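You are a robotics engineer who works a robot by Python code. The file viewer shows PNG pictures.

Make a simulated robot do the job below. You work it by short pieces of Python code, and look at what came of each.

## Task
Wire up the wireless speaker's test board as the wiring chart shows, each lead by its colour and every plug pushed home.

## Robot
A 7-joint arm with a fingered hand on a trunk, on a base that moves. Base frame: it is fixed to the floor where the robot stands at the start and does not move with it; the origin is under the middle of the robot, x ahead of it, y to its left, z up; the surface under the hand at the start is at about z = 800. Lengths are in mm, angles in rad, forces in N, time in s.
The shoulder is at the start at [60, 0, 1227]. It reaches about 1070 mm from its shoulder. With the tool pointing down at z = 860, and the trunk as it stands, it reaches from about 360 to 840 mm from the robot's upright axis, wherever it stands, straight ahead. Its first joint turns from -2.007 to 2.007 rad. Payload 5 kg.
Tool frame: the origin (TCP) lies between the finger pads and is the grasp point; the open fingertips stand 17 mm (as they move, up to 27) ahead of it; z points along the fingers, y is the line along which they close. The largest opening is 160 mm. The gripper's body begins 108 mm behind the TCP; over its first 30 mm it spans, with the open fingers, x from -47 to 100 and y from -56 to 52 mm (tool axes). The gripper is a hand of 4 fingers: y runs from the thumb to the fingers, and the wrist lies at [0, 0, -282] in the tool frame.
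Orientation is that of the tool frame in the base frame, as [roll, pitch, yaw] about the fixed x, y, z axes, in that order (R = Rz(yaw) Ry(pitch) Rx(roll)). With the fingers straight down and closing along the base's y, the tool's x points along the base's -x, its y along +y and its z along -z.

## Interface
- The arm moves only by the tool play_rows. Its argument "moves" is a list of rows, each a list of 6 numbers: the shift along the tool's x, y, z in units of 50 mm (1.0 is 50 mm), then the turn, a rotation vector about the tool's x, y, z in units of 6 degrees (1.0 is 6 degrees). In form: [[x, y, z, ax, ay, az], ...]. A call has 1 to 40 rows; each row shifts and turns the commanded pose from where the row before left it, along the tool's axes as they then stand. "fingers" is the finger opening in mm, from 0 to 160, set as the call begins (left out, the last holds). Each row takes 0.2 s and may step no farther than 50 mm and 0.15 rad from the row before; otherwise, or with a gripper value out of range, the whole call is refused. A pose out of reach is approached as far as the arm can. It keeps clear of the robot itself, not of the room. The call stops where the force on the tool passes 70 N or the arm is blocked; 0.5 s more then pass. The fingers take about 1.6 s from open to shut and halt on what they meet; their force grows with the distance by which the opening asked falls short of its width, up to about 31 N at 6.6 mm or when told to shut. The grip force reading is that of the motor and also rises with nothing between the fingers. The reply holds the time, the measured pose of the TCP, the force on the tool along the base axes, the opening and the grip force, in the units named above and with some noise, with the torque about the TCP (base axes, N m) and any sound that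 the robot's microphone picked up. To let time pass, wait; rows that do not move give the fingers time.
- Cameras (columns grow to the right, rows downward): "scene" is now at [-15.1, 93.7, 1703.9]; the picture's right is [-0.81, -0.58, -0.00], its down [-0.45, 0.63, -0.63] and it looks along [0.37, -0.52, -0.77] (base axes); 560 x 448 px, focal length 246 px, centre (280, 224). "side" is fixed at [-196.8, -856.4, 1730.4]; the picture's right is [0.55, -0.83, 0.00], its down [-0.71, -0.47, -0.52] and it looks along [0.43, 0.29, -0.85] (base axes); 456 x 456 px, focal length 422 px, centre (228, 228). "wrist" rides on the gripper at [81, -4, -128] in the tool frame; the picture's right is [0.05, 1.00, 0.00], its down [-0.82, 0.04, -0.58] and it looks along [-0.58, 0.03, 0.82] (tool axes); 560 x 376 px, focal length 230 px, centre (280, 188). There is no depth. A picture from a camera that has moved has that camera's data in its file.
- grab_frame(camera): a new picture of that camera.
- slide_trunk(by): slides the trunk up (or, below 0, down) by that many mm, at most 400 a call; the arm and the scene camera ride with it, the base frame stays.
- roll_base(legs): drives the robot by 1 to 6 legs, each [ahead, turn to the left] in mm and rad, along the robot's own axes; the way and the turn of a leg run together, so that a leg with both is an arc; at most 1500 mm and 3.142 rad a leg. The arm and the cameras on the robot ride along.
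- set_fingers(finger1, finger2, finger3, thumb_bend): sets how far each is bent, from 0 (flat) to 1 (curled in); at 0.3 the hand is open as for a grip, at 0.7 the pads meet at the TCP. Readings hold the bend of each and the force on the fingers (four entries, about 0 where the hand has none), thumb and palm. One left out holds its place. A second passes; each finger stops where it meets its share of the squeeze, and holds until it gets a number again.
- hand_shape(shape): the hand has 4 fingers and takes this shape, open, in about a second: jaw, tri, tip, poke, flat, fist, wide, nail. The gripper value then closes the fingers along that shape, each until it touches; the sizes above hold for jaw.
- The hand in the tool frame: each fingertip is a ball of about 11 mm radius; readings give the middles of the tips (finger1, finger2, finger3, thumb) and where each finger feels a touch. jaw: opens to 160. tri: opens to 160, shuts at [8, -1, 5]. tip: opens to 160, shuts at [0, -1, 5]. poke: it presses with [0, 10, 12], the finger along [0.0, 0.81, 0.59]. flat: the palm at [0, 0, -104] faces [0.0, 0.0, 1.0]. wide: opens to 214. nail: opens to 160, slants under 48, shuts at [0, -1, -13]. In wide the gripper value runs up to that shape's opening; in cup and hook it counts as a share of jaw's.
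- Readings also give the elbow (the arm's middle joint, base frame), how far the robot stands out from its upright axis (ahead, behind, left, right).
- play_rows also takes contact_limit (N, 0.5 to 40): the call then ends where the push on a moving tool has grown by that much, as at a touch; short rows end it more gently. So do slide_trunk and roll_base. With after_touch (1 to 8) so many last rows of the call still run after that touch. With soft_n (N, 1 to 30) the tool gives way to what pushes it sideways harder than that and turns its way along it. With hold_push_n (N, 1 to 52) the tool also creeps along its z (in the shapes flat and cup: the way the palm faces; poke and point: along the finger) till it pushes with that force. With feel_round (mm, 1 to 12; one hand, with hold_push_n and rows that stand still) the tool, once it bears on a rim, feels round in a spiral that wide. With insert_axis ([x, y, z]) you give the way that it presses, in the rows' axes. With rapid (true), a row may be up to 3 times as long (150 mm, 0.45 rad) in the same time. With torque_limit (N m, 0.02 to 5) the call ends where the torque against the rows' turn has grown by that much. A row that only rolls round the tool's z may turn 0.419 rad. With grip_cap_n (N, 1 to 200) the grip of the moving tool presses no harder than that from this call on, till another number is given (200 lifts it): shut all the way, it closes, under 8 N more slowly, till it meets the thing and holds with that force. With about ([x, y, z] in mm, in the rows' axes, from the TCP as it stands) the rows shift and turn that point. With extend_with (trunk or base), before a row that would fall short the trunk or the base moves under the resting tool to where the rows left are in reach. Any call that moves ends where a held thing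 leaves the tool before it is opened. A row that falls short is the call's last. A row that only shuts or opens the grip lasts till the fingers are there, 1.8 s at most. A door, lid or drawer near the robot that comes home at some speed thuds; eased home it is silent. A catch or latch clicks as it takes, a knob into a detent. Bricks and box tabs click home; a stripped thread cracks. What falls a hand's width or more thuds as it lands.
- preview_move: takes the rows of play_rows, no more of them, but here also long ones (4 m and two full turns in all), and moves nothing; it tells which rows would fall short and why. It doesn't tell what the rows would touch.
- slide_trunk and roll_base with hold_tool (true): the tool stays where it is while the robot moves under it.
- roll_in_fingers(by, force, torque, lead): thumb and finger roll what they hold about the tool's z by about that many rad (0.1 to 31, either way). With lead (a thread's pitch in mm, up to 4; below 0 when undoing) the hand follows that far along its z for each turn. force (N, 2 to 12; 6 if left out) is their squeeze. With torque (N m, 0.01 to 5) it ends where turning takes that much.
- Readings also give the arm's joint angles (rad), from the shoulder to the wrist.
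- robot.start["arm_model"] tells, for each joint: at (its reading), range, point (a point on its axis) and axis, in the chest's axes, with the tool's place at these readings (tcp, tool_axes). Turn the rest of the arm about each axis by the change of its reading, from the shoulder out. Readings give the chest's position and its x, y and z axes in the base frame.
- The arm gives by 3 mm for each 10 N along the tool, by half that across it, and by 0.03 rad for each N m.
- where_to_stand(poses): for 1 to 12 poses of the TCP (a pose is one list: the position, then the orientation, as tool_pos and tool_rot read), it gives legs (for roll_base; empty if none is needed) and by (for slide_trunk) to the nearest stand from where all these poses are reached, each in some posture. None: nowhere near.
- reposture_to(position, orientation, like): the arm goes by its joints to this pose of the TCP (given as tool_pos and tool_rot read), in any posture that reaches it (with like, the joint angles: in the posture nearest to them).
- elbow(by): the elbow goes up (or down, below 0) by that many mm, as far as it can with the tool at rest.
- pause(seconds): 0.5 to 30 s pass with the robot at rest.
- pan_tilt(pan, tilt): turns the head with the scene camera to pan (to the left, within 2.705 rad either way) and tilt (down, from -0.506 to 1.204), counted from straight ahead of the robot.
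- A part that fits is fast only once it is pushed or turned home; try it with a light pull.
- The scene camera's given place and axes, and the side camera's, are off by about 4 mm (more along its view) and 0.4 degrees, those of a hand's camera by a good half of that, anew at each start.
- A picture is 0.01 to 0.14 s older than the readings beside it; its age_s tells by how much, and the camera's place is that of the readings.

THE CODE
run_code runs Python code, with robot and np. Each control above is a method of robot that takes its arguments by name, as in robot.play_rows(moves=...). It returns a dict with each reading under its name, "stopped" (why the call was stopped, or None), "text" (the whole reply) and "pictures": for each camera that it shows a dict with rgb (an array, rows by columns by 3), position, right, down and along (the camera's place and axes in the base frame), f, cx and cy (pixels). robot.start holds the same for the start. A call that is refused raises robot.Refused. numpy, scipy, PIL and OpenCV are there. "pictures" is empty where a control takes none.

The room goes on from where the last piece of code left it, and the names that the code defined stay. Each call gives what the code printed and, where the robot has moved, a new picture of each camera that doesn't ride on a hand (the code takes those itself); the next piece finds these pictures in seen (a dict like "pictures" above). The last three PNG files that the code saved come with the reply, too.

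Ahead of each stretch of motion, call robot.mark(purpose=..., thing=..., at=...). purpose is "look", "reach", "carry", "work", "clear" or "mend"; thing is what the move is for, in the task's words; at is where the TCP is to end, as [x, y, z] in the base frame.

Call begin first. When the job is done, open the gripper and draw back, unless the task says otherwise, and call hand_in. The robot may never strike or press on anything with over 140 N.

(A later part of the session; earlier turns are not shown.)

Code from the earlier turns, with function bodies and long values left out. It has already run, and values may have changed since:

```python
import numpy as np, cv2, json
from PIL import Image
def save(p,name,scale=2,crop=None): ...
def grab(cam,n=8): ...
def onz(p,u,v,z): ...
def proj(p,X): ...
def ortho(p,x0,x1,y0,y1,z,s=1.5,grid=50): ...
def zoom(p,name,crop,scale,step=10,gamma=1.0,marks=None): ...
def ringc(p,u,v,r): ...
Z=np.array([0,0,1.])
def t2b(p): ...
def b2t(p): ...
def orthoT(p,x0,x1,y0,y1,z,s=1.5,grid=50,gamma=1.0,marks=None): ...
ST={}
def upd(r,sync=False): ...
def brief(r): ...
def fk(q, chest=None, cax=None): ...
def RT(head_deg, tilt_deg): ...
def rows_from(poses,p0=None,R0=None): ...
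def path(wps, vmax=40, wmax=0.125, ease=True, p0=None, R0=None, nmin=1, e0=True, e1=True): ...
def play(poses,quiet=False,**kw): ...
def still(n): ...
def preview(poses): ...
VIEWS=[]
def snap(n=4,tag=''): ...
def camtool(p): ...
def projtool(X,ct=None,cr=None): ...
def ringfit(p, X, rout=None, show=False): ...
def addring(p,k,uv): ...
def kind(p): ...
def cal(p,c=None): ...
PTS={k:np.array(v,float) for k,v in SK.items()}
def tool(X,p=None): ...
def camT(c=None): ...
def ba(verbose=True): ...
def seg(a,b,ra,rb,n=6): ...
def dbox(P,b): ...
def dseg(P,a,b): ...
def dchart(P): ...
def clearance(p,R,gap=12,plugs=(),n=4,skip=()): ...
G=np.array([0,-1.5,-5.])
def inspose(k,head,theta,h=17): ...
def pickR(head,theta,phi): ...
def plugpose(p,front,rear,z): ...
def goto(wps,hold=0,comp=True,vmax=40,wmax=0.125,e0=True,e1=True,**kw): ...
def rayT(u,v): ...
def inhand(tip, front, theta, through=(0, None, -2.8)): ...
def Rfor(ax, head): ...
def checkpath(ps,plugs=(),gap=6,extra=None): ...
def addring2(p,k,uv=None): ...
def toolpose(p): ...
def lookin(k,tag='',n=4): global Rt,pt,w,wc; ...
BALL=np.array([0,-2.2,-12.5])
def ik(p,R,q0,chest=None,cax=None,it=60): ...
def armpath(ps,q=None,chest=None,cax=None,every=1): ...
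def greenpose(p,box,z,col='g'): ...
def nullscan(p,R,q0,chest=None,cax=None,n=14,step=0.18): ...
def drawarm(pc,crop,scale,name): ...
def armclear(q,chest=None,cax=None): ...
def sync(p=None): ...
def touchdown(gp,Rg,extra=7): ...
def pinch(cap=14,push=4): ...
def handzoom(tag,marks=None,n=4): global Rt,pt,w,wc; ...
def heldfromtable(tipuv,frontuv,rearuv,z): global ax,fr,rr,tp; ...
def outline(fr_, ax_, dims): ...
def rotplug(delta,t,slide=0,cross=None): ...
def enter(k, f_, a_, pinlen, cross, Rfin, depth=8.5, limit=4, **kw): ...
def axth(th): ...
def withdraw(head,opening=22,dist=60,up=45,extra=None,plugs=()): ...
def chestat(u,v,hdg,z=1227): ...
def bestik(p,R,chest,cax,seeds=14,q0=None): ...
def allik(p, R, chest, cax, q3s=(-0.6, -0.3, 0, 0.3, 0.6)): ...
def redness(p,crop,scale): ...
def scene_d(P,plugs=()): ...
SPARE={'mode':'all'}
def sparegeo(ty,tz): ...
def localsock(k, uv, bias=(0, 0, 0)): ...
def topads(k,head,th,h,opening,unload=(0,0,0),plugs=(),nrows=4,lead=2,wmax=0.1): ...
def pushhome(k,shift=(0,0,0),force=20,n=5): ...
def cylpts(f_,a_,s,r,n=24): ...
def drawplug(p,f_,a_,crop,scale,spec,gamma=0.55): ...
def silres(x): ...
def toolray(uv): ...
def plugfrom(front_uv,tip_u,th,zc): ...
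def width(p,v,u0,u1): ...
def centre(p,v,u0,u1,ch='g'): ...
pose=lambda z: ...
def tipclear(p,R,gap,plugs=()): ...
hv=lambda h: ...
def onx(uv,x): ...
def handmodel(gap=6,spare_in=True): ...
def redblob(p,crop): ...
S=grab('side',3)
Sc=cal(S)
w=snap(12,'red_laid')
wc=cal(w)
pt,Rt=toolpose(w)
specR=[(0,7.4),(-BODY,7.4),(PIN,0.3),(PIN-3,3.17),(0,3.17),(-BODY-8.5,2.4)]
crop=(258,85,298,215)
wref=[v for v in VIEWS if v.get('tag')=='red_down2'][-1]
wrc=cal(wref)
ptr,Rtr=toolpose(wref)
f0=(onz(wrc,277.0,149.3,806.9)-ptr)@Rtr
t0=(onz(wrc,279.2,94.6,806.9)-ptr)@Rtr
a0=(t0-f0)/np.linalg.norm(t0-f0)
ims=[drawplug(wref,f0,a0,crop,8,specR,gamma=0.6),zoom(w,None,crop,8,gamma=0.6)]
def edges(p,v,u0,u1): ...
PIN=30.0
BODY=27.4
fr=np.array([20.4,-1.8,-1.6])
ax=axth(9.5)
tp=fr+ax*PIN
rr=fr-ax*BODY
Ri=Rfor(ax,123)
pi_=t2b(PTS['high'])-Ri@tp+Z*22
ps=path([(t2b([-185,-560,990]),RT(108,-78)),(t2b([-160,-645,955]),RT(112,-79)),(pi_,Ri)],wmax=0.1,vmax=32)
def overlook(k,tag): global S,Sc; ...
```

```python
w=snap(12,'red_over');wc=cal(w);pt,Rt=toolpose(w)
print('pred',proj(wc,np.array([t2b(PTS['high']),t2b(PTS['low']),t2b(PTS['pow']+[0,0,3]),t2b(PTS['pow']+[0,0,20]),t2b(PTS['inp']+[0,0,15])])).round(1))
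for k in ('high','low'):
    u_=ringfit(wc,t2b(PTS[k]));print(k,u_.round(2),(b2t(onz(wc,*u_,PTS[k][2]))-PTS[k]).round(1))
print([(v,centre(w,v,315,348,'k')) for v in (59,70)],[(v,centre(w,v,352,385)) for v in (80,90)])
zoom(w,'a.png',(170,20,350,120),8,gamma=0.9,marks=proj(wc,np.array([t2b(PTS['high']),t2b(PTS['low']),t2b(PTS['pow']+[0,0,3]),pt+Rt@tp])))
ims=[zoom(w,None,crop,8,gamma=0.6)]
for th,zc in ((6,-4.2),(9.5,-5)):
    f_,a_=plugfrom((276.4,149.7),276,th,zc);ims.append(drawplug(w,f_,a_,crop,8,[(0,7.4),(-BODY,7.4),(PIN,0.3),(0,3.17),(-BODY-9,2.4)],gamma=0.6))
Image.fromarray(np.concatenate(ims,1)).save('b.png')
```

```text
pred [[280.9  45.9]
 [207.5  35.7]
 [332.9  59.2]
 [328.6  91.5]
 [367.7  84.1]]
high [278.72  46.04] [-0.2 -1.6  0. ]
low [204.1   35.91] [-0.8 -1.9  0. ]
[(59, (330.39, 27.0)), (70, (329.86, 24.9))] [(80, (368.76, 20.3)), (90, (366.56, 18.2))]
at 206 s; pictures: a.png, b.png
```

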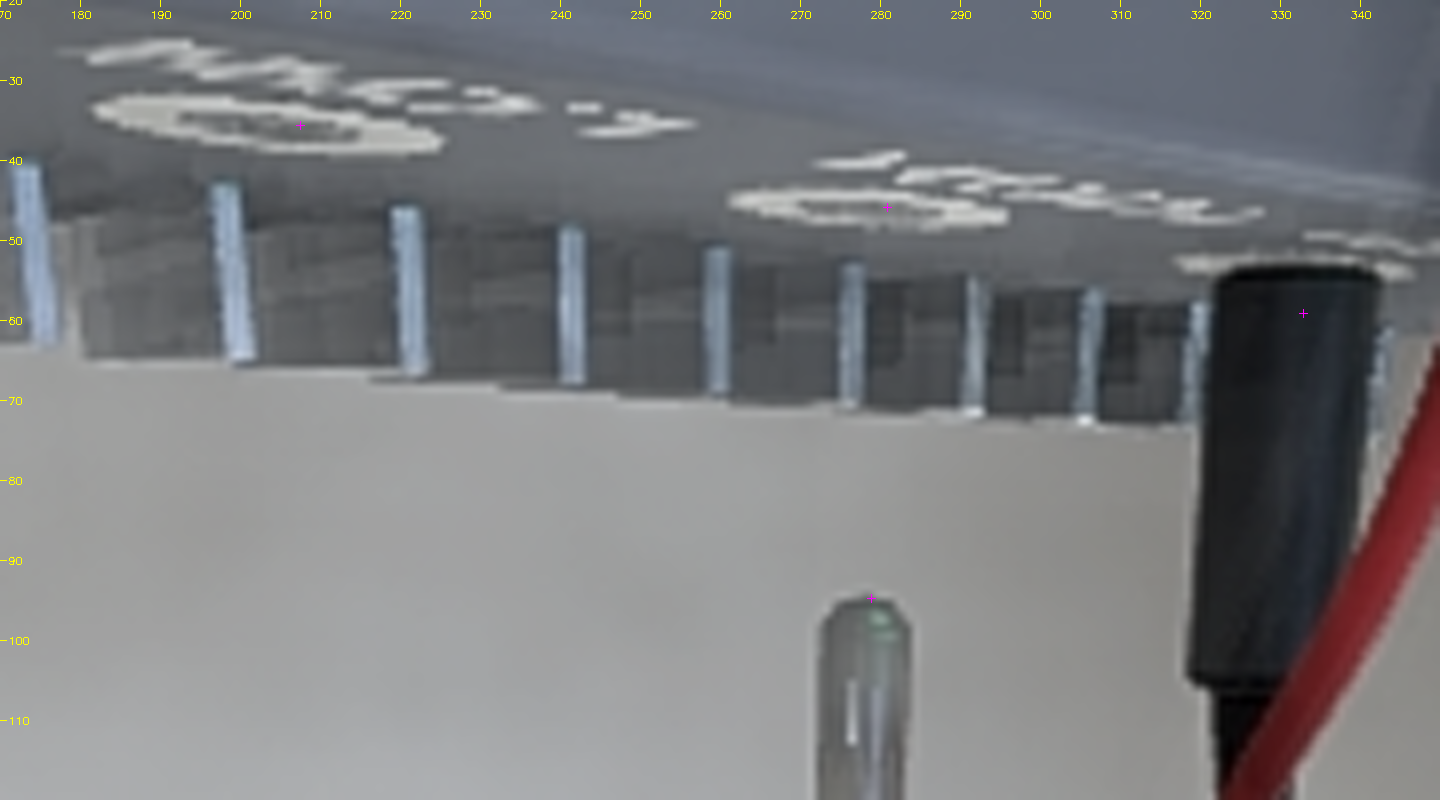

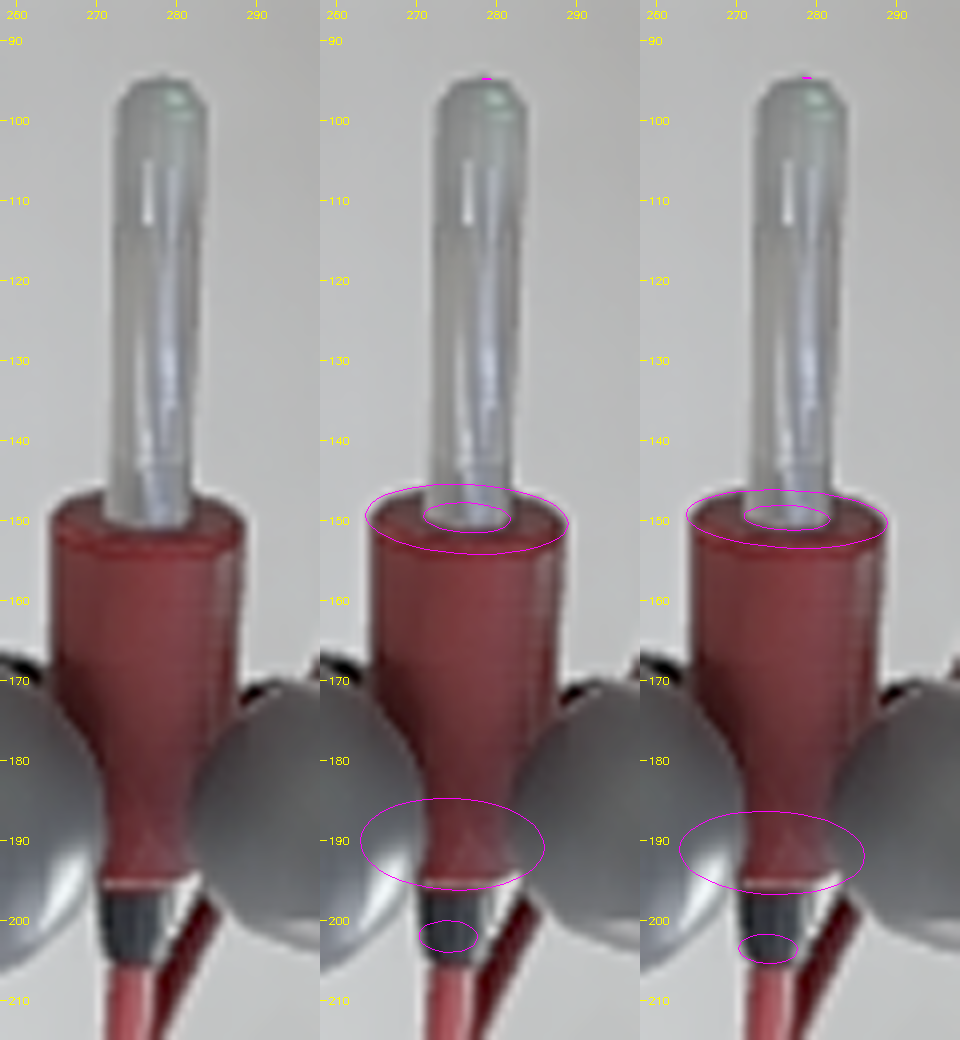

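```python
sync(w);Rf=Rt.copy()
s_=t2b(PTS['high'])+hv(213)*0.85+hv(123)*0.6
pose=lambda z:(s_+Z*z-Rf@tp,Rf)
ps=[pose(z) for z in (17,12,7,3.5,1.5,0,-1.5,-3,-5,-7.5,-10.5,-14,-17,-19)]
print(clearance(*ps[-1],7,['bat','rec','inp','pow'],4))
robot.mark(purpose='work',thing='red plug into HIGH',at=[float(v) for v in ps[-1][0]])
r=play(ps,contact_limit=6)
def lookin(k,tag='',n=4):
    global w,wc,pt,Rt
    w=snap(n,tag);wc=cal(w);pt,Rt=toolpose(w);print('tip if unslipped',b2t(pt+Rt@tp).round(1),'front',b2t(pt+Rt@fr).round(1),'socket',PTS[k].round(1))
    zoom(w,'a.png',(200,70,360,230),6,gamma=0.75,marks=np.r_[proj(wc,t2b(PTS[k]))[None],projtool(np.array([tp,fr]),*camT())])
lookin('high','red_in',n=6);save(w,'w.png',2)
```

```text
[(2.0, 'thumb', 'm_woo'), (6.0, 'cam', 'table'), (8.0, 'spare', 'loop_black'), (12.0, 'spare', 'm_inp')]
t 209.2 stop: stopped in row 14: the force on the tool changed by as much as was asked; the commanded pose now lies on the row's line, as far along as the tool got | tcp(T) [-175.2 -719.8  885. ] F(T) [-0.2 -0.5  0.4] M(T) [ 0.03  0.02 -0.02] gap 6.0 gf 15.7 ff [0.0, 13.1, 0.0, 0.0, 13.0, 0.1]
   cmd-meas [0. 0. 0.] [-0.07 -0.04  0.03] q [0.614, 1.33, -0.377, 1.618, 1.288, 2.049, 1.213] elbow(T) [-148. -469. 1283.] chest [85.1, -45.0, 1226.0]
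   tips [[31.1, 93.5, 4.1], [0.5, 12.7, -12.2], [-29.8, 93.9, 4.3], [-0.1, -16.1, -13.2]]
   >> touch: [-, [2.2, 6.0, -7.8], -, [1.0, -7.3, -7.9]]
   >> joints allow a turn about the tool's z of: [1.92, -4.363]
   >> stopped in row 14: the force on the tool changed by as much as was asked; the commanded pose now lies on the row's line, as far along as the tool got
tip if unslipped [-178.8 -717.7  834.6] front [-178.8 -717.7  864.6] socket [-177.5 -718.2  853.8]
at 209 s; pictures: scene, side, a.png, w.png
```

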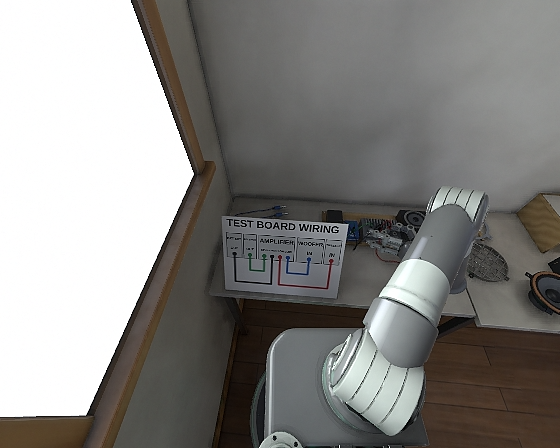

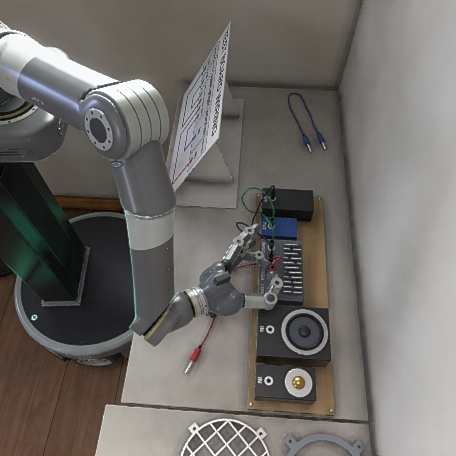

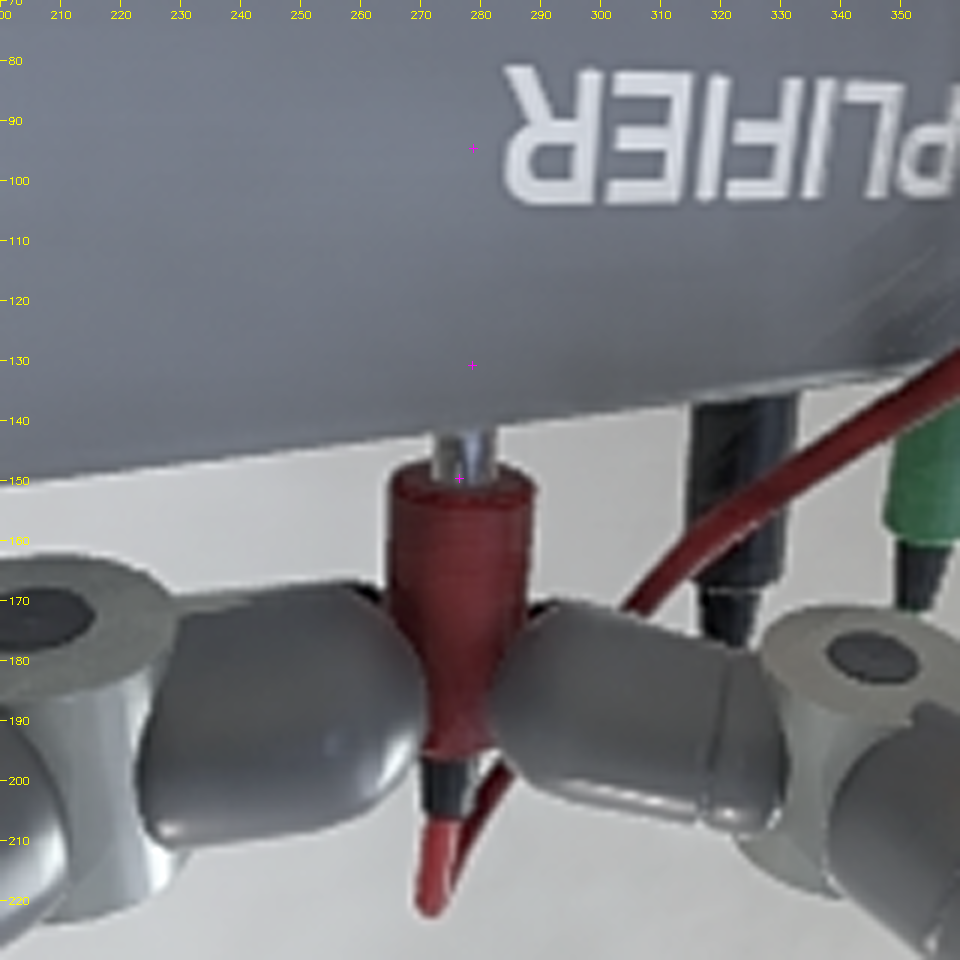

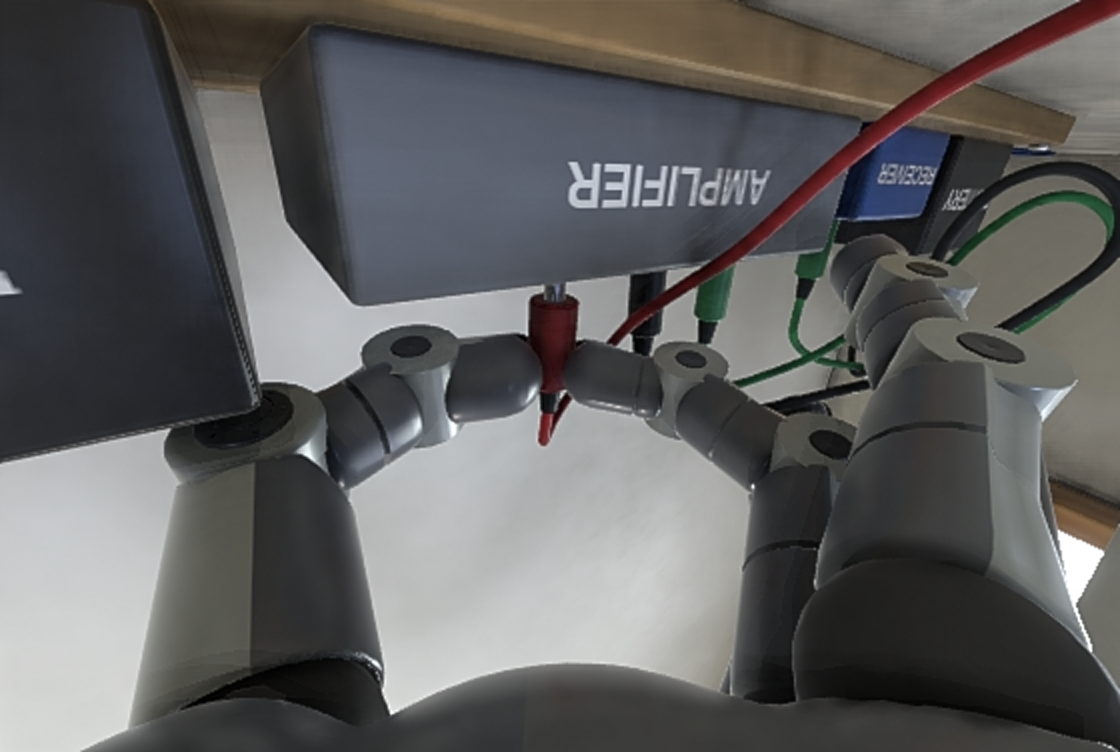

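```python
for th in (30,38):
    R1=Rfor(axth(th),123);SPARE['mode']='full'
    print(th,clearance(t2b(PTS['high']+[0,0,20])-R1@BALL,R1,11,['bat','rec','inp','pow'],5,skip=('loop_green','loop_black')))
r=topads('high',123,32,30,20,unload=(0,0,0),plugs=['bat','rec','inp','pow'],lead=1)
lookin('high','red_pads',n=6);print('ball',b2t(pt+Rt@BALL).round(1));save(w,'w.png',2)
```

```text
30 [(4.0, 'hubs', 'fins'), (4.0, 'tips', 'p_pow'), (6.0, 'thumb', 'fins'), (6.0, 'thumb', 'm_woo'), (7.0, 'hubs', 'm_inp')]
38 [(4.0, 'tips', 'p_pow'), (5.0, 'hubs', 'fins'), (7.0, 'hubs', 'p_pow'), (7.0, 'thumb', 'fins'), (7.0, 'tips', 'fins')]
clear: [(2.0, 'thumb', 'm_woo'), (3.0, 'thumb', 'm_woo'), (6.0, 'thumb', 'm_woo'), (8.0, 'spare', 'loop_black'), (4.0, 'spare', 'loop_black'), (1.0, 'spare', 'loop_black'), (-1.0, 'spare', 'loop_black')]
t 211.0 stop: None | tcp(T) [-168.  -725.8  878.1] F(T) [-0.2  1.   0. ] M(T) [ 0.   -0.01  0.01] gap 19.8 gf 0.0 ff [0.0, 0.0, 0.0, 0.0, 0.2, 0.0]
   cmd-meas [-1.9 -0.1 -0.9] [-0.03 -0.19 -0.14] q [0.346, 1.197, -0.614, 1.744, 1.435, 1.703, 1.557] elbow(T) [ -58. -495. 1337.] chest [85.3, -45.0, 1226.0]
   tips [[30.4, 123.8, -14.6], [-0.2, 20.0, -11.9], [-29.7, 125.5, -15.1], [0.1, -22.7, -13.4]]
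   >> joints allow a turn about the tool's z of: [1.396, -4.538]
tip if unslipped [-184.2 -707.6  832.9] front [-177.8 -717.2  860.6] socket [-177.5 -718.2  853.8]
ball [-177.2 -718.7  883.7]
at 211 s; pictures: scene, side, a.png, w.png
```

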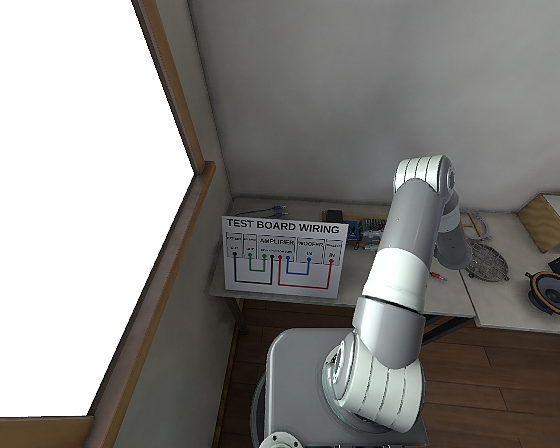

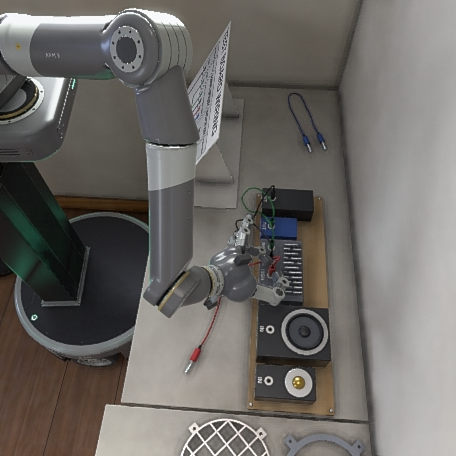

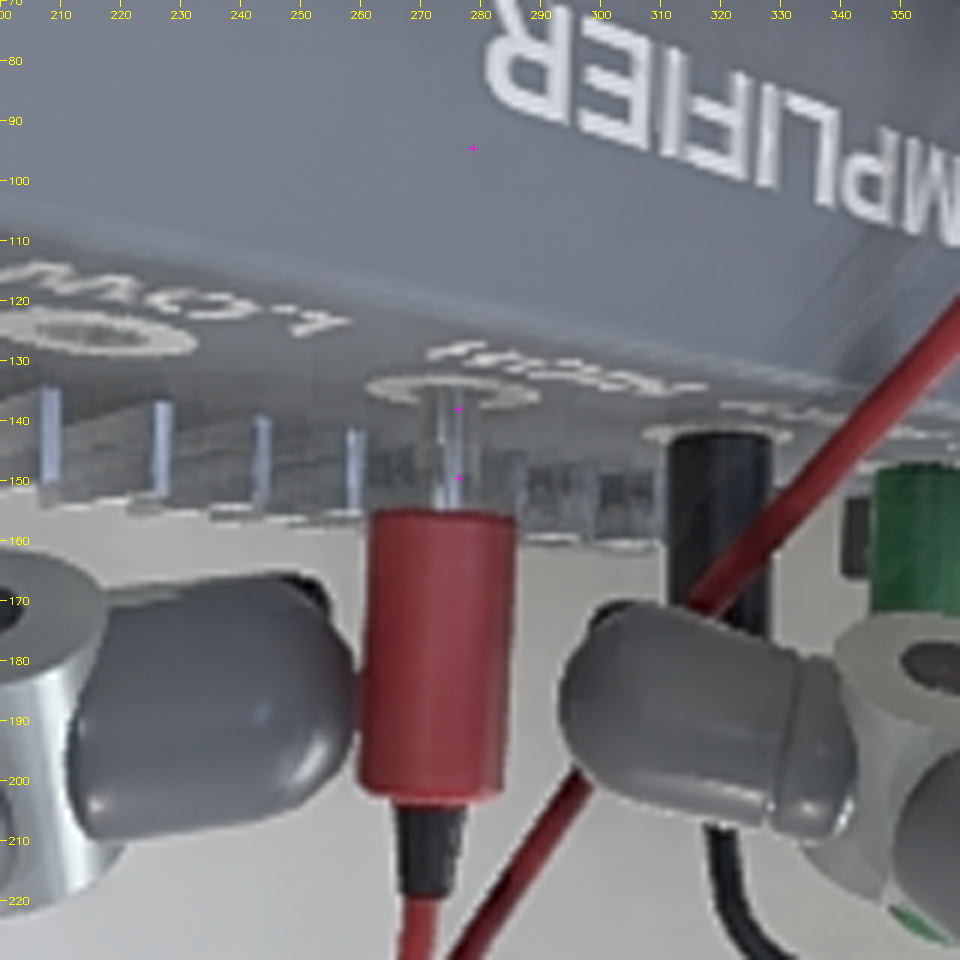

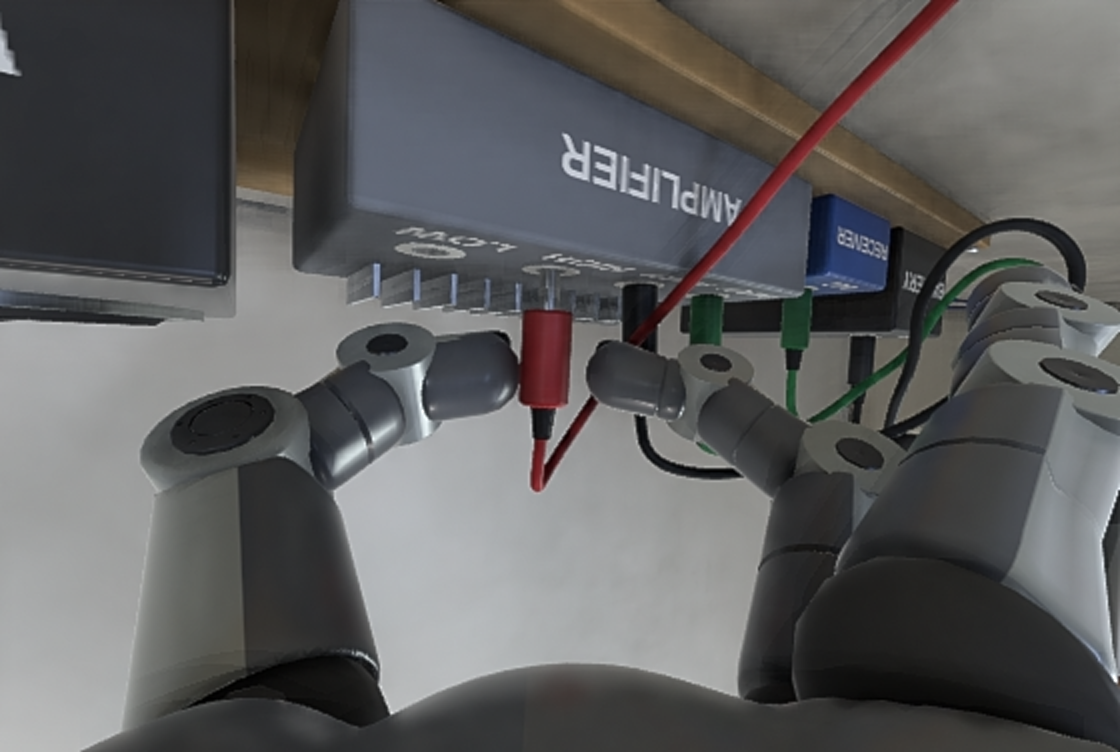

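```python
sync(w)
r=pushhome('high',b2t(hv(213)*1.8+hv(123)*0.7+Z*1.5),n=7)
```

```text
t 212.8 stop: None | tcp(T) [-169.6 -727.6  879.4] F(T) [ 1.9 -2.  -0.6] M(T) [ 0.02 -0.05  0.  ] gap 9.0 gf 30.6 ff [0.0, 26.5, 0.0, 0.0, 25.6, 0.0]
   cmd-meas [-1.8  0.8 -0.8] [ 0.04  0.01 -0.04] q [0.347, 1.197, -0.614, 1.738, 1.431, 1.703, 1.562] elbow(T) [ -59. -494. 1338.] chest [85.4, -45.3, 1226.0]
   tips [[30.2, 110.7, -4.9], [-0.2, 13.4, -13.4], [-30.4, 111.5, -3.6], [-0.2, -17.7, -16.0]]
   >> mean force: [0.41, -0.18, -0.1]
   >> touch: [-, [1.1, 6.5, -15.1], -, [0.8, -8.2, -16.3]]
   >> joints allow a turn about the tool's z of: [1.396, -4.538]
t 214.6 stop: None | tcp(T) [-169.8 -728.6  865.9] F(T) [ 3.3 -2.1 10.1] M(T) [0.21 0.04 0.  ] gap 9.6 gf 30.8 ff [0.0, 29.9, 0.0, 0.0, 27.9, 0.1]
   cmd-meas [0. 0. 0.] [ 0.06 -0.01  0.01] q [0.354, 1.223, -0.604, 1.717, 1.447, 1.696, 1.557] elbow(T) [ -60. -495. 1327.] chest [85.4, -44.4, 1226.0]
   tips [[30.6, 95.2, 3.7], [0.2, 14.2, -12.3], [-29.7, 95.4, 4.1], [0.0, -16.3, -16.2]]
   >> mean force: [3.98, 0.12, 10.49]
   >> touch: [-, [0.4, 6.2, -14.9], -, [0.9, -7.3, -18.8]]
   >> joints allow a turn about the tool's z of: [1.396, -4.538]
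   >> heard: snap
tip if unslipped [-186.4 -711.   821.4] front [-180.  -720.6  849.1] socket [-177.5 -718.2  853.8]
ball [-179.5 -722.1  872.2]
at 215 s; pictures: scene, side, a.png
```

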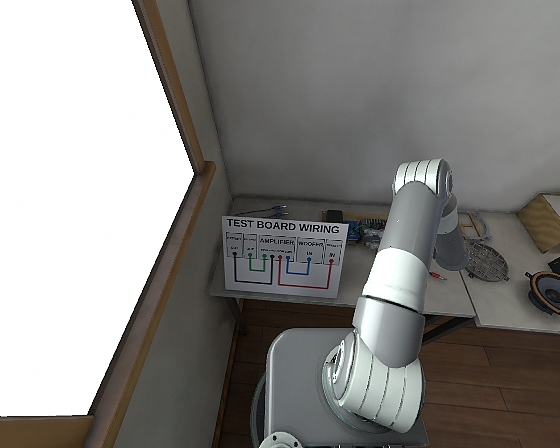

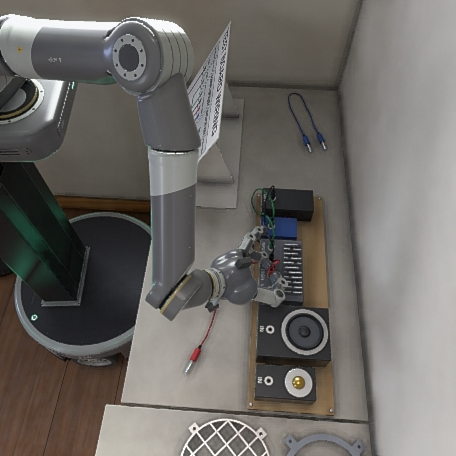

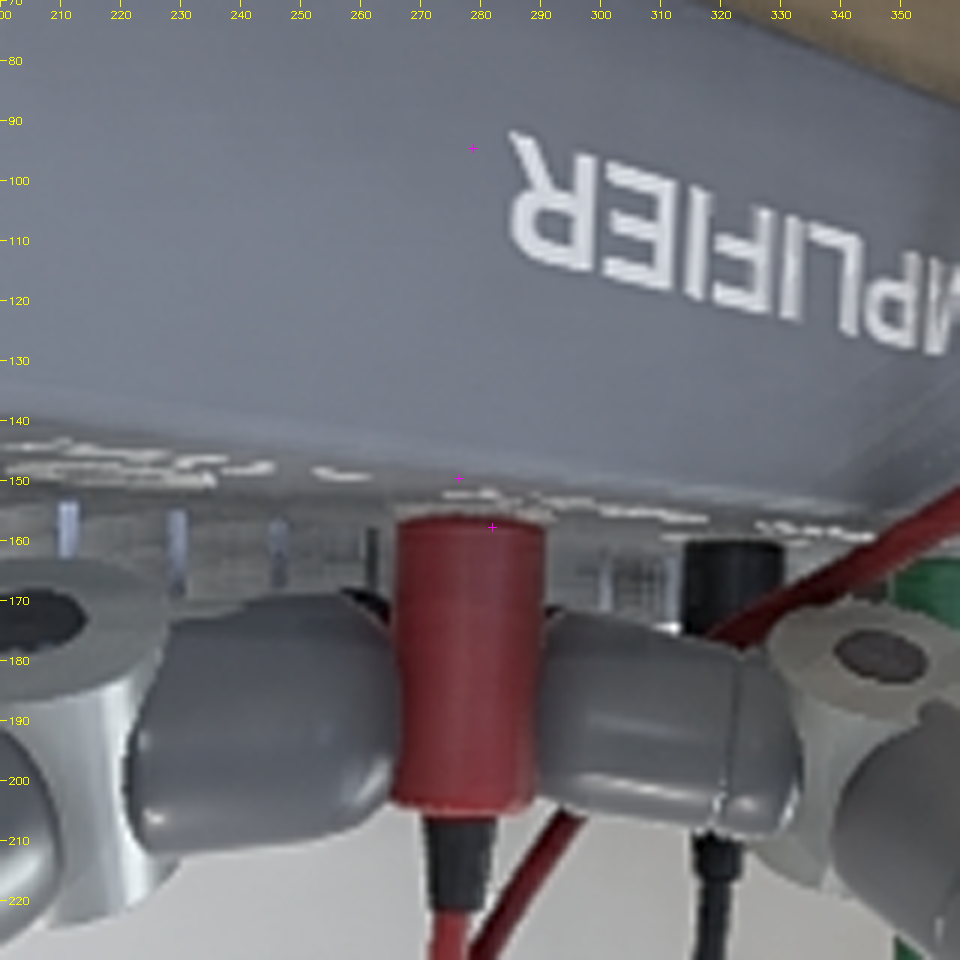

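```python
S=grab('side',16);Sc=cal(S);zoom(S,'s.png',(205,175,325,315),7,gamma=0.65)
Image.fromarray(orthoT(Sc,-470,-230,-700,-460,807,s=4,gamma=0.75,grid=20)).save('o.png')
save(w,'w.png',2)
```

```text
at 215 s; pictures: s.png, o.png, w.png
```

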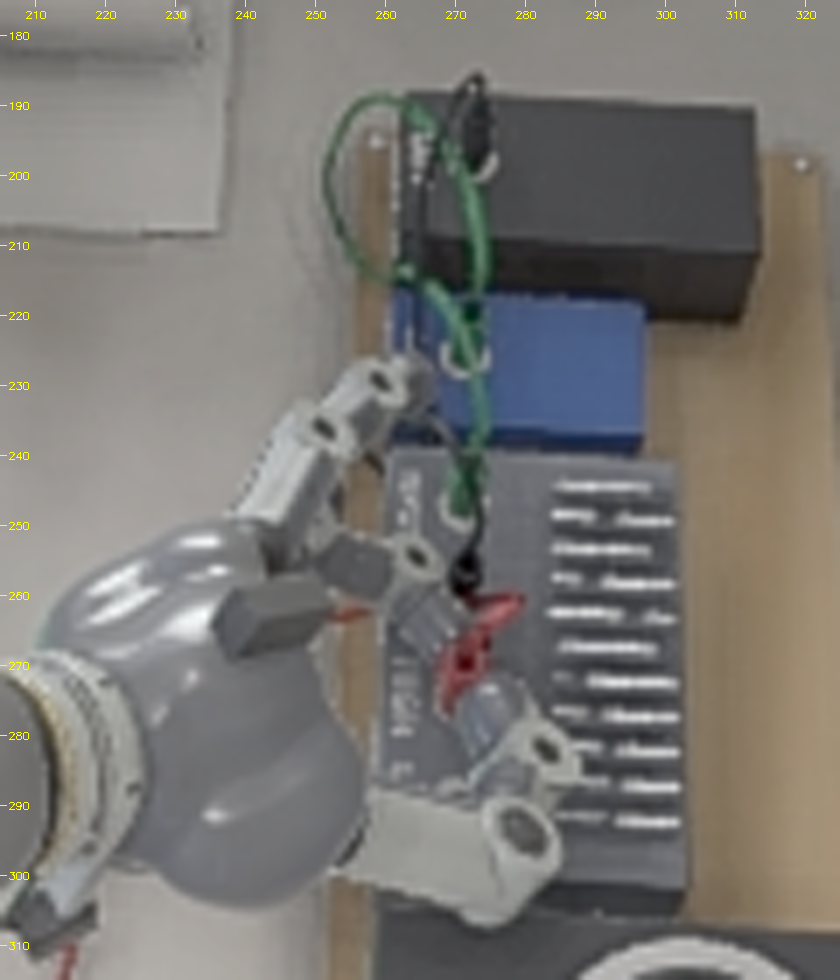

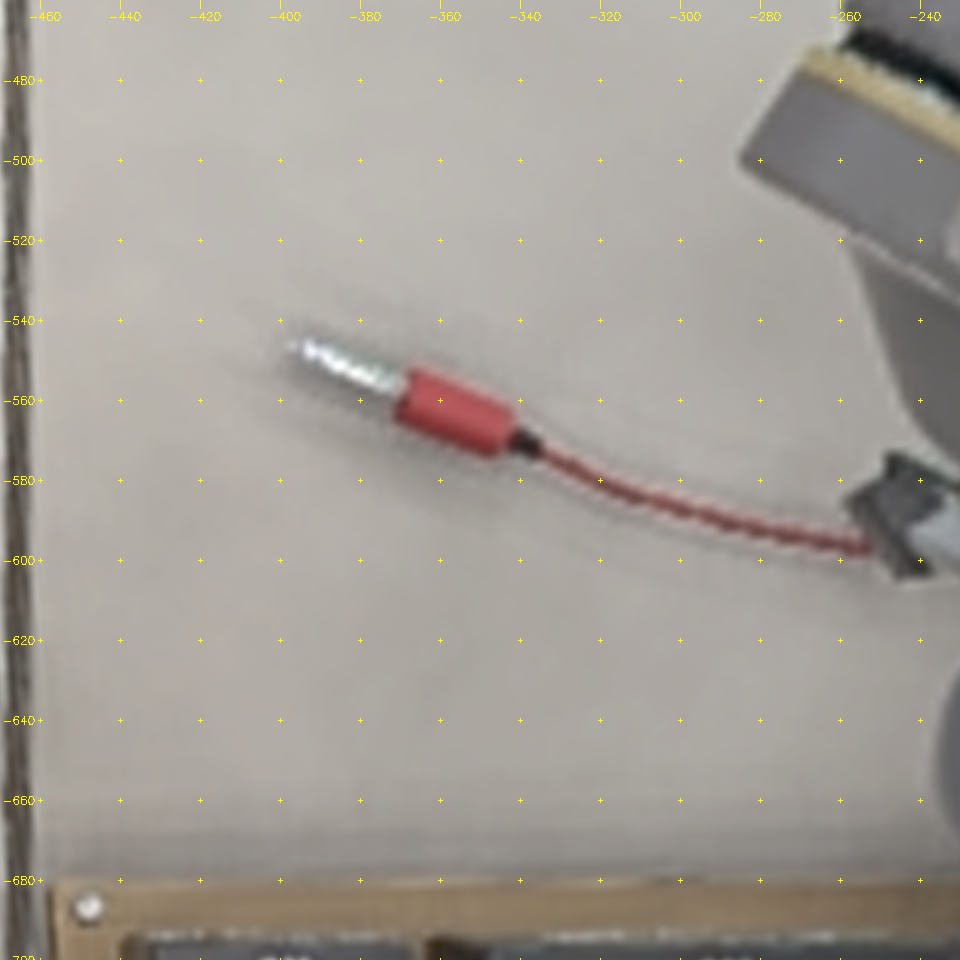

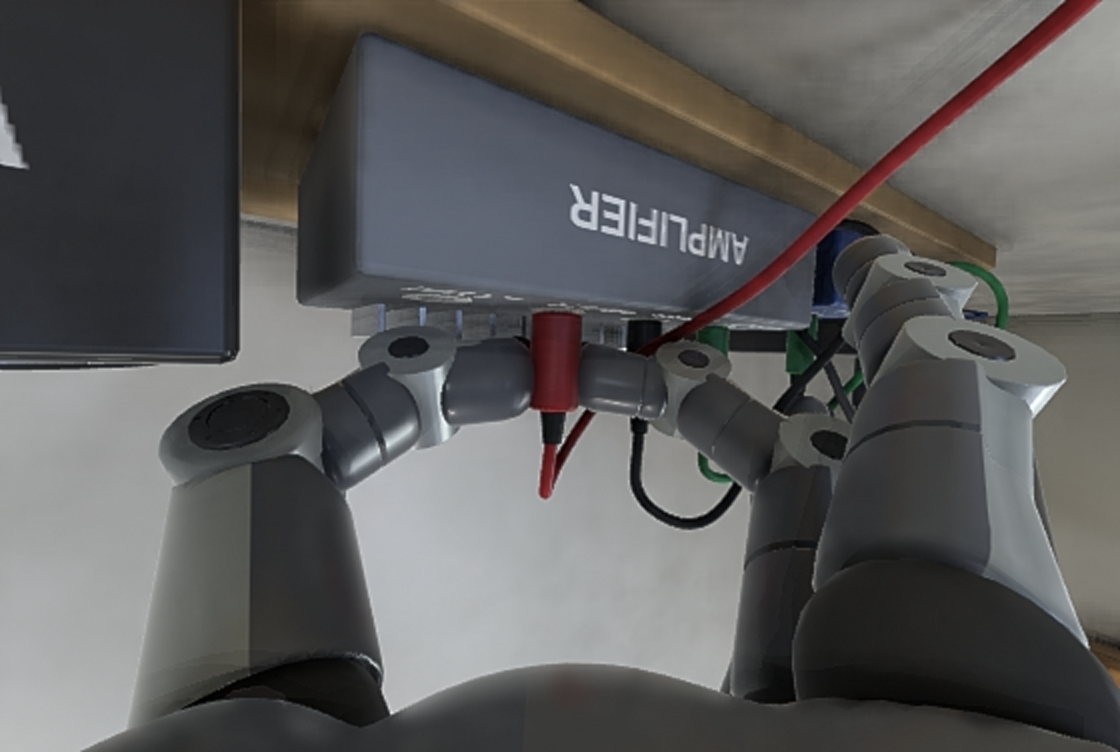

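```python
sync();p0=ST['pc'].copy();R0=ST['Rc'].copy()
ps=[(p0+Z*0.5+hv(33)*0.7,R0),(p0+Z*1.5+hv(33)*1.2,R0),(p0+Z*4+hv(110)*4,R0),(p0+Z*10+hv(122)*18,R0)]
Rg=pickR(158,13,3.5);gp=t2b([-349.6,-566.2,806.9]);hover=gp-Rg@G+Z*32
wp=[(p0+Z*26+hv(135)*55,R0),(t2b([-270,-625,915]),RT(138,-35)),(t2b([-330,-580,880]),RT(153,0)),(hover,Rg)]
ps+=path(wp,p0=ps[-1][0],R0=R0,e0=False,wmax=0.14);print(len(ps))
SPARE['mode']='out';checkpath(ps,['bat','rec','inp','pow'],21);armpath(ps,every=3)
ST['pc']=p0-Z*1.5
robot.mark(purpose='clear',thing='red plug in HIGH',at=[float(v) for v in ps[7][0]])
r=play(ps[:8],fingers=21);PS=ps
S=grab('side',6);Sc=cal(S);zoom(S,'s.png',(160,175,325,395),4,gamma=0.65)
w=snap(3,'high_back');wc=cal(w);save(w,'w.png',2)
```

```text
17
clear: [(-1.0, 'hubs', 'fins'), (-0.0, 'hubs', 'fins'), (4.0, 'hubs', 'fins'), (12.0, 'hubs', 'm_woo'), (15.0, 'hubs', 'm_woo'), (31.0, 'hubs', 'm_woo'), (46.0, 'hubs', 'm_woo'), (56.0, 'hubs', 'm_woo'), (63.0, 'hubs', 'm_woo'), (67.0, 'hubs', 'm_woo'), (69.0, 'hubs', 'm_woo'), (67.0, 'hubs', 'm_woo'), (65.0, 'hubs', 'm_woo'), (64.0, 'hubs', 'm_woo'), (58.0, 'thumb', 'm_woo'), (45.0, 'tips', 'table'), (34.0, 'tips', 'table')]
arm: [(120, 'm_woo', np.float64(0.0)), (138, 'm_woo', np.float64(0.0)), (208, 'm_woo', np.float64(0.0)), (233, 'm_woo', np.float64(0.0)), (218, 'chart', np.float64(0.0)), (137, 'chart', np.float64(0.0))] 
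 q end [ 0.01  1.42 -1.13  1.62  0.92  1.13  1.84] elbow [  55. -527. 1270.] wrist [-297. -603. 1108.]
t 216.6 stop: None | tcp(T) [-259.3 -632.9  910.6] F(T) [ 0.7  0.4 -0.3] M(T) [ 0.04  0.   -0.01] gap 21.8 gf 0.1 ff [0.0, 0.0, 0.0, 0.0, 0.0, 0.1]
   cmd-meas [ 0.3 -3.2  2.8] [ 0.05  0.2  -0.18] q [0.419, 1.117, -0.791, 1.67, 1.011, 1.705, 1.599] elbow(T) [ -85. -467. 1370.] chest [84.8, -45.4, 1226.0]
   tips [[29.8, 123.2, -14.8], [0.5, 20.4, -11.7], [-30.0, 123.0, -13.0], [-0.5, -24.5, -14.1]]
   >> joints allow a turn about the tool's z of: [1.571, -6.283]
at 217 s; pictures: scene, side, s.png, w.png
```

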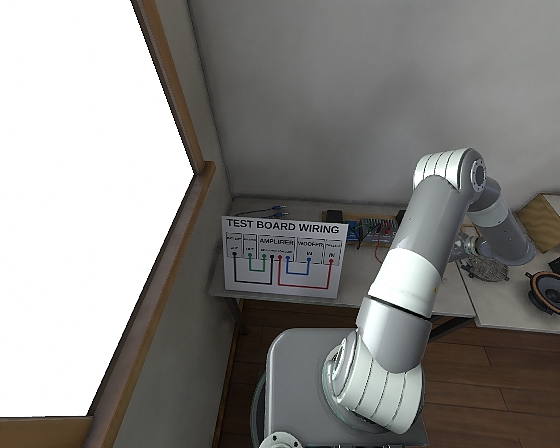

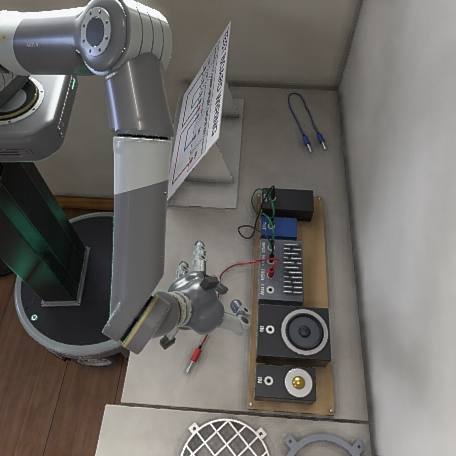

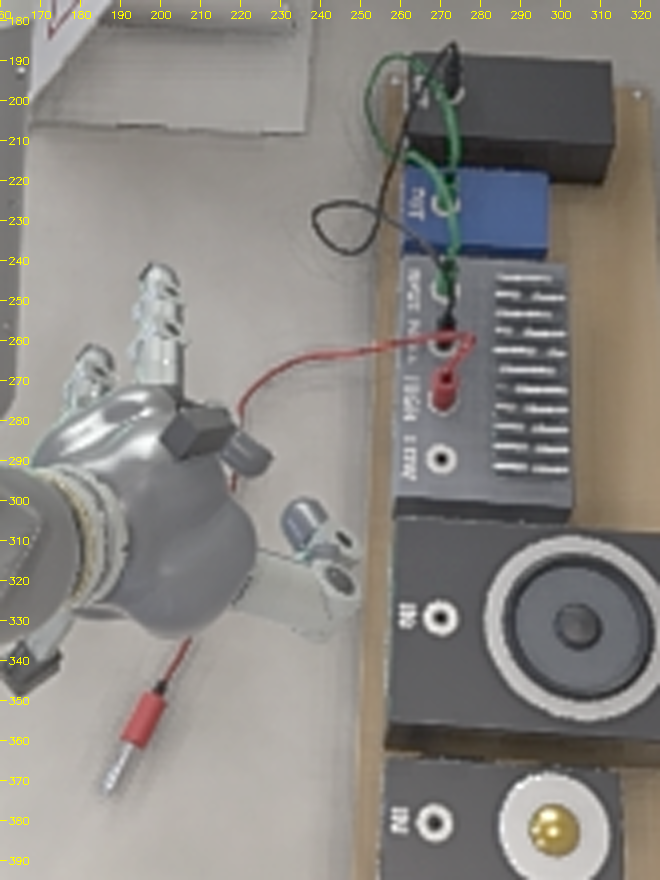

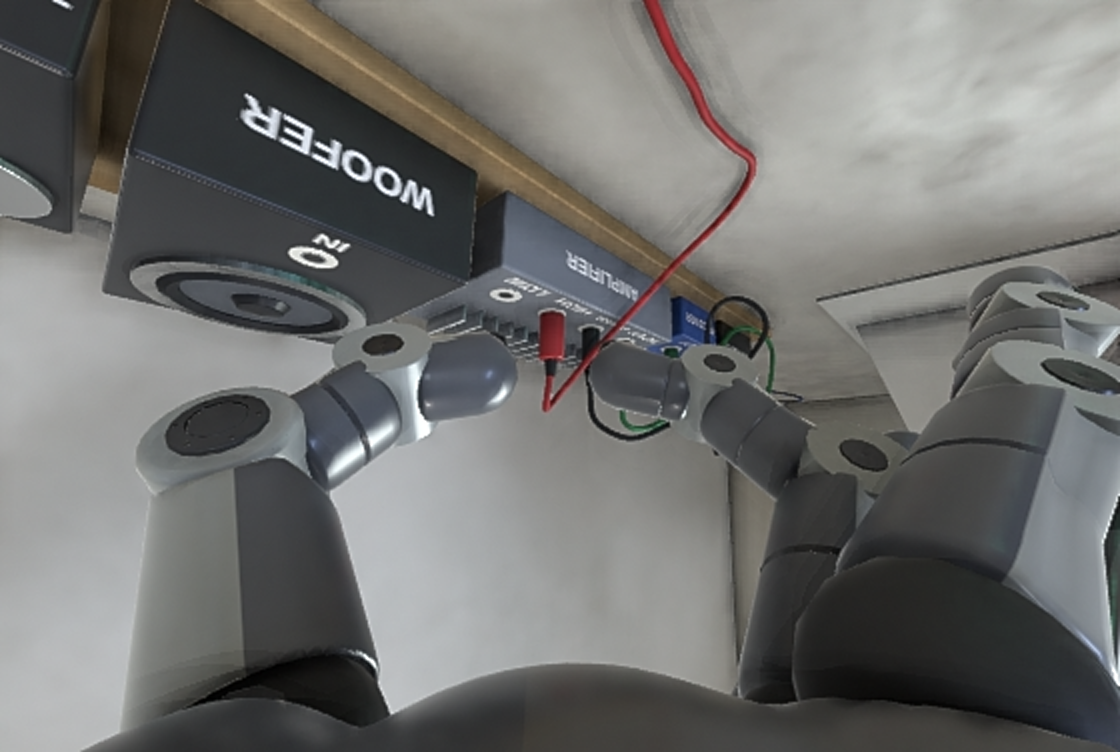

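```python
robot.mark(purpose='reach',thing='second red plug',at=[float(v) for v in gp-Rg@G])
ps=path([(t2b([-330,-580,875]),RT(153,0)),(gp-Rg@G+Z*24,Rg)],wmax=0.14);checkpath(ps,[],21)
r=play(ps+[ps[-1]])
handzoom('red2_pre',n=8)
```

```text
clear: [(58.0, 'hubs', 'm_woo'), (62.0, 'hubs', 'm_woo'), (65.0, 'hubs', 'm_woo'), (65.0, 'hubs', 'm_woo'), (63.0, 'hubs', 'm_woo'), (62.0, 'hubs', 'm_woo'), (61.0, 'hubs', 'm_woo'), (54.0, 'thumb', 'm_woo'), (37.0, 'tips', 'table'), (26.0, 'tips', 'table')]
t 219.2 stop: None | tcp(T) [-351.1 -560.2  823.8] F(T) [-1.   0.1  0.1] M(T) [ 0.06  0.   -0.02] gap 21.8 gf 0.1 ff [0.0, 0.0, 0.1, 0.0, 0.1, 0.0]
   cmd-meas [ 1.2 -3.9  2.3] [ 0.22 -0.06  0.03] q [0.005, 1.447, -1.134, 1.62, 0.962, 1.129, 1.827] elbow(T) [  57. -527. 1262.] chest [87.2, -45.8, 1229.0]
   tips [[29.8, 123.2, -14.8], [0.5, 20.4, -11.7], [-30.0, 123.0, -13.0], [-0.5, -24.5, -14.1]]
   >> joints allow a turn about the tool's z of: [1.396, -6.283]
at 219 s; pictures: scene, side, a.png
```

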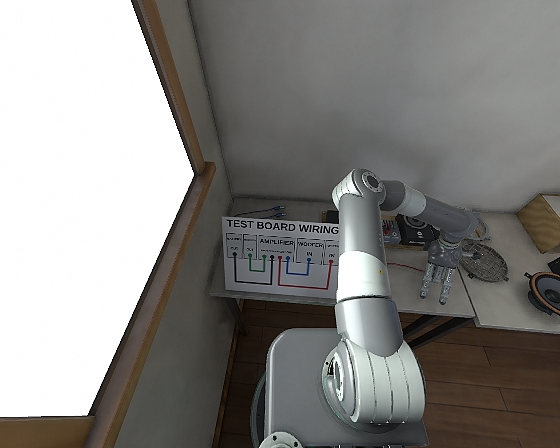

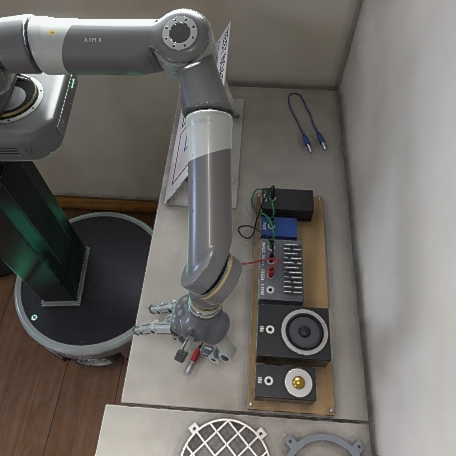

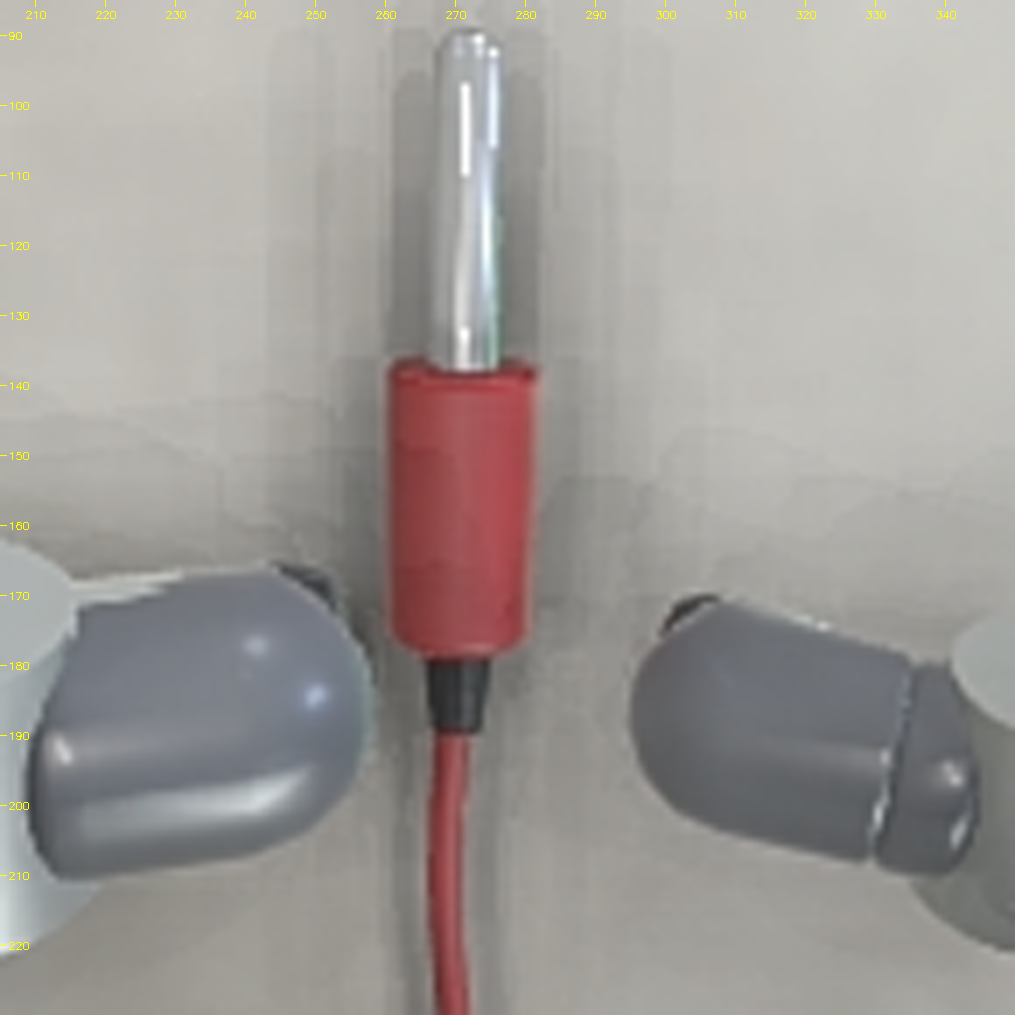

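```python
a,d,L,hd=plugpose(wc,(271.3,137.0),(270.4,176.3),806.9);print(b2t(a).round(1),L.round(1),hd.round(1),'pin',np.linalg.norm(onz(wc,272.0,88.8,806.9)-a).round(1))
gp=a-d*21;Rg=pickR(hd,13,3.5);sync(w)
r=touchdown(gp,Rg)
handzoom('red2_down',n=8);print('plug axis in tool',((np.array([a,gp,a-d*L])-pt)@Rt).round(1).tolist())
```

```text
[-371.7 -558.7  806.9] 28.1 158.5 pin 29.9
t 221.5 stop: stopped in row 9: the force on the tool changed by as much as was asked; the commanded pose now lies on the row's line, as far along as the tool got | tcp(T) [-353.1 -563.7  801.1] F(T) [-0.7 -0.3  2.1] M(T) [-0.04 -0.03 -0.05] gap 21.5 gf 0.1 ff [0.0, 0.0, 0.1, 0.1, 1.5, 0.0]
   cmd-meas [0. 0. 0.] [ 0.35 -0.04 -0.63] q [0.026, 1.48, -1.108, 1.588, 0.993, 1.1, 1.824] elbow(T) [  48. -531. 1246.] chest [87.2, -45.7, 1229.0]
   tips [[29.8, 123.2, -14.8], [0.5, 20.4, -11.7], [-30.0, 123.0, -13.0], [-0.5, -23.3, -13.6]]
   >> touch: [-, -, -, [-7.6, -22.2, -2.7]]
   >> joints allow a turn about the tool's z of: [1.396, -6.283]
   >> stopped in row 9: the force on the tool changed by as much as was asked; the commanded pose now lies on the row's line, as far along as the tool got
grip point [-352.7 -565.8  805.9]
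plug axis in tool [[20.1, -1.2, -1.5], [-0.3, -1.3, -6.2], [-7.2, -1.4, -7.8]]
at 221 s; pictures: scene, side, a.png
```

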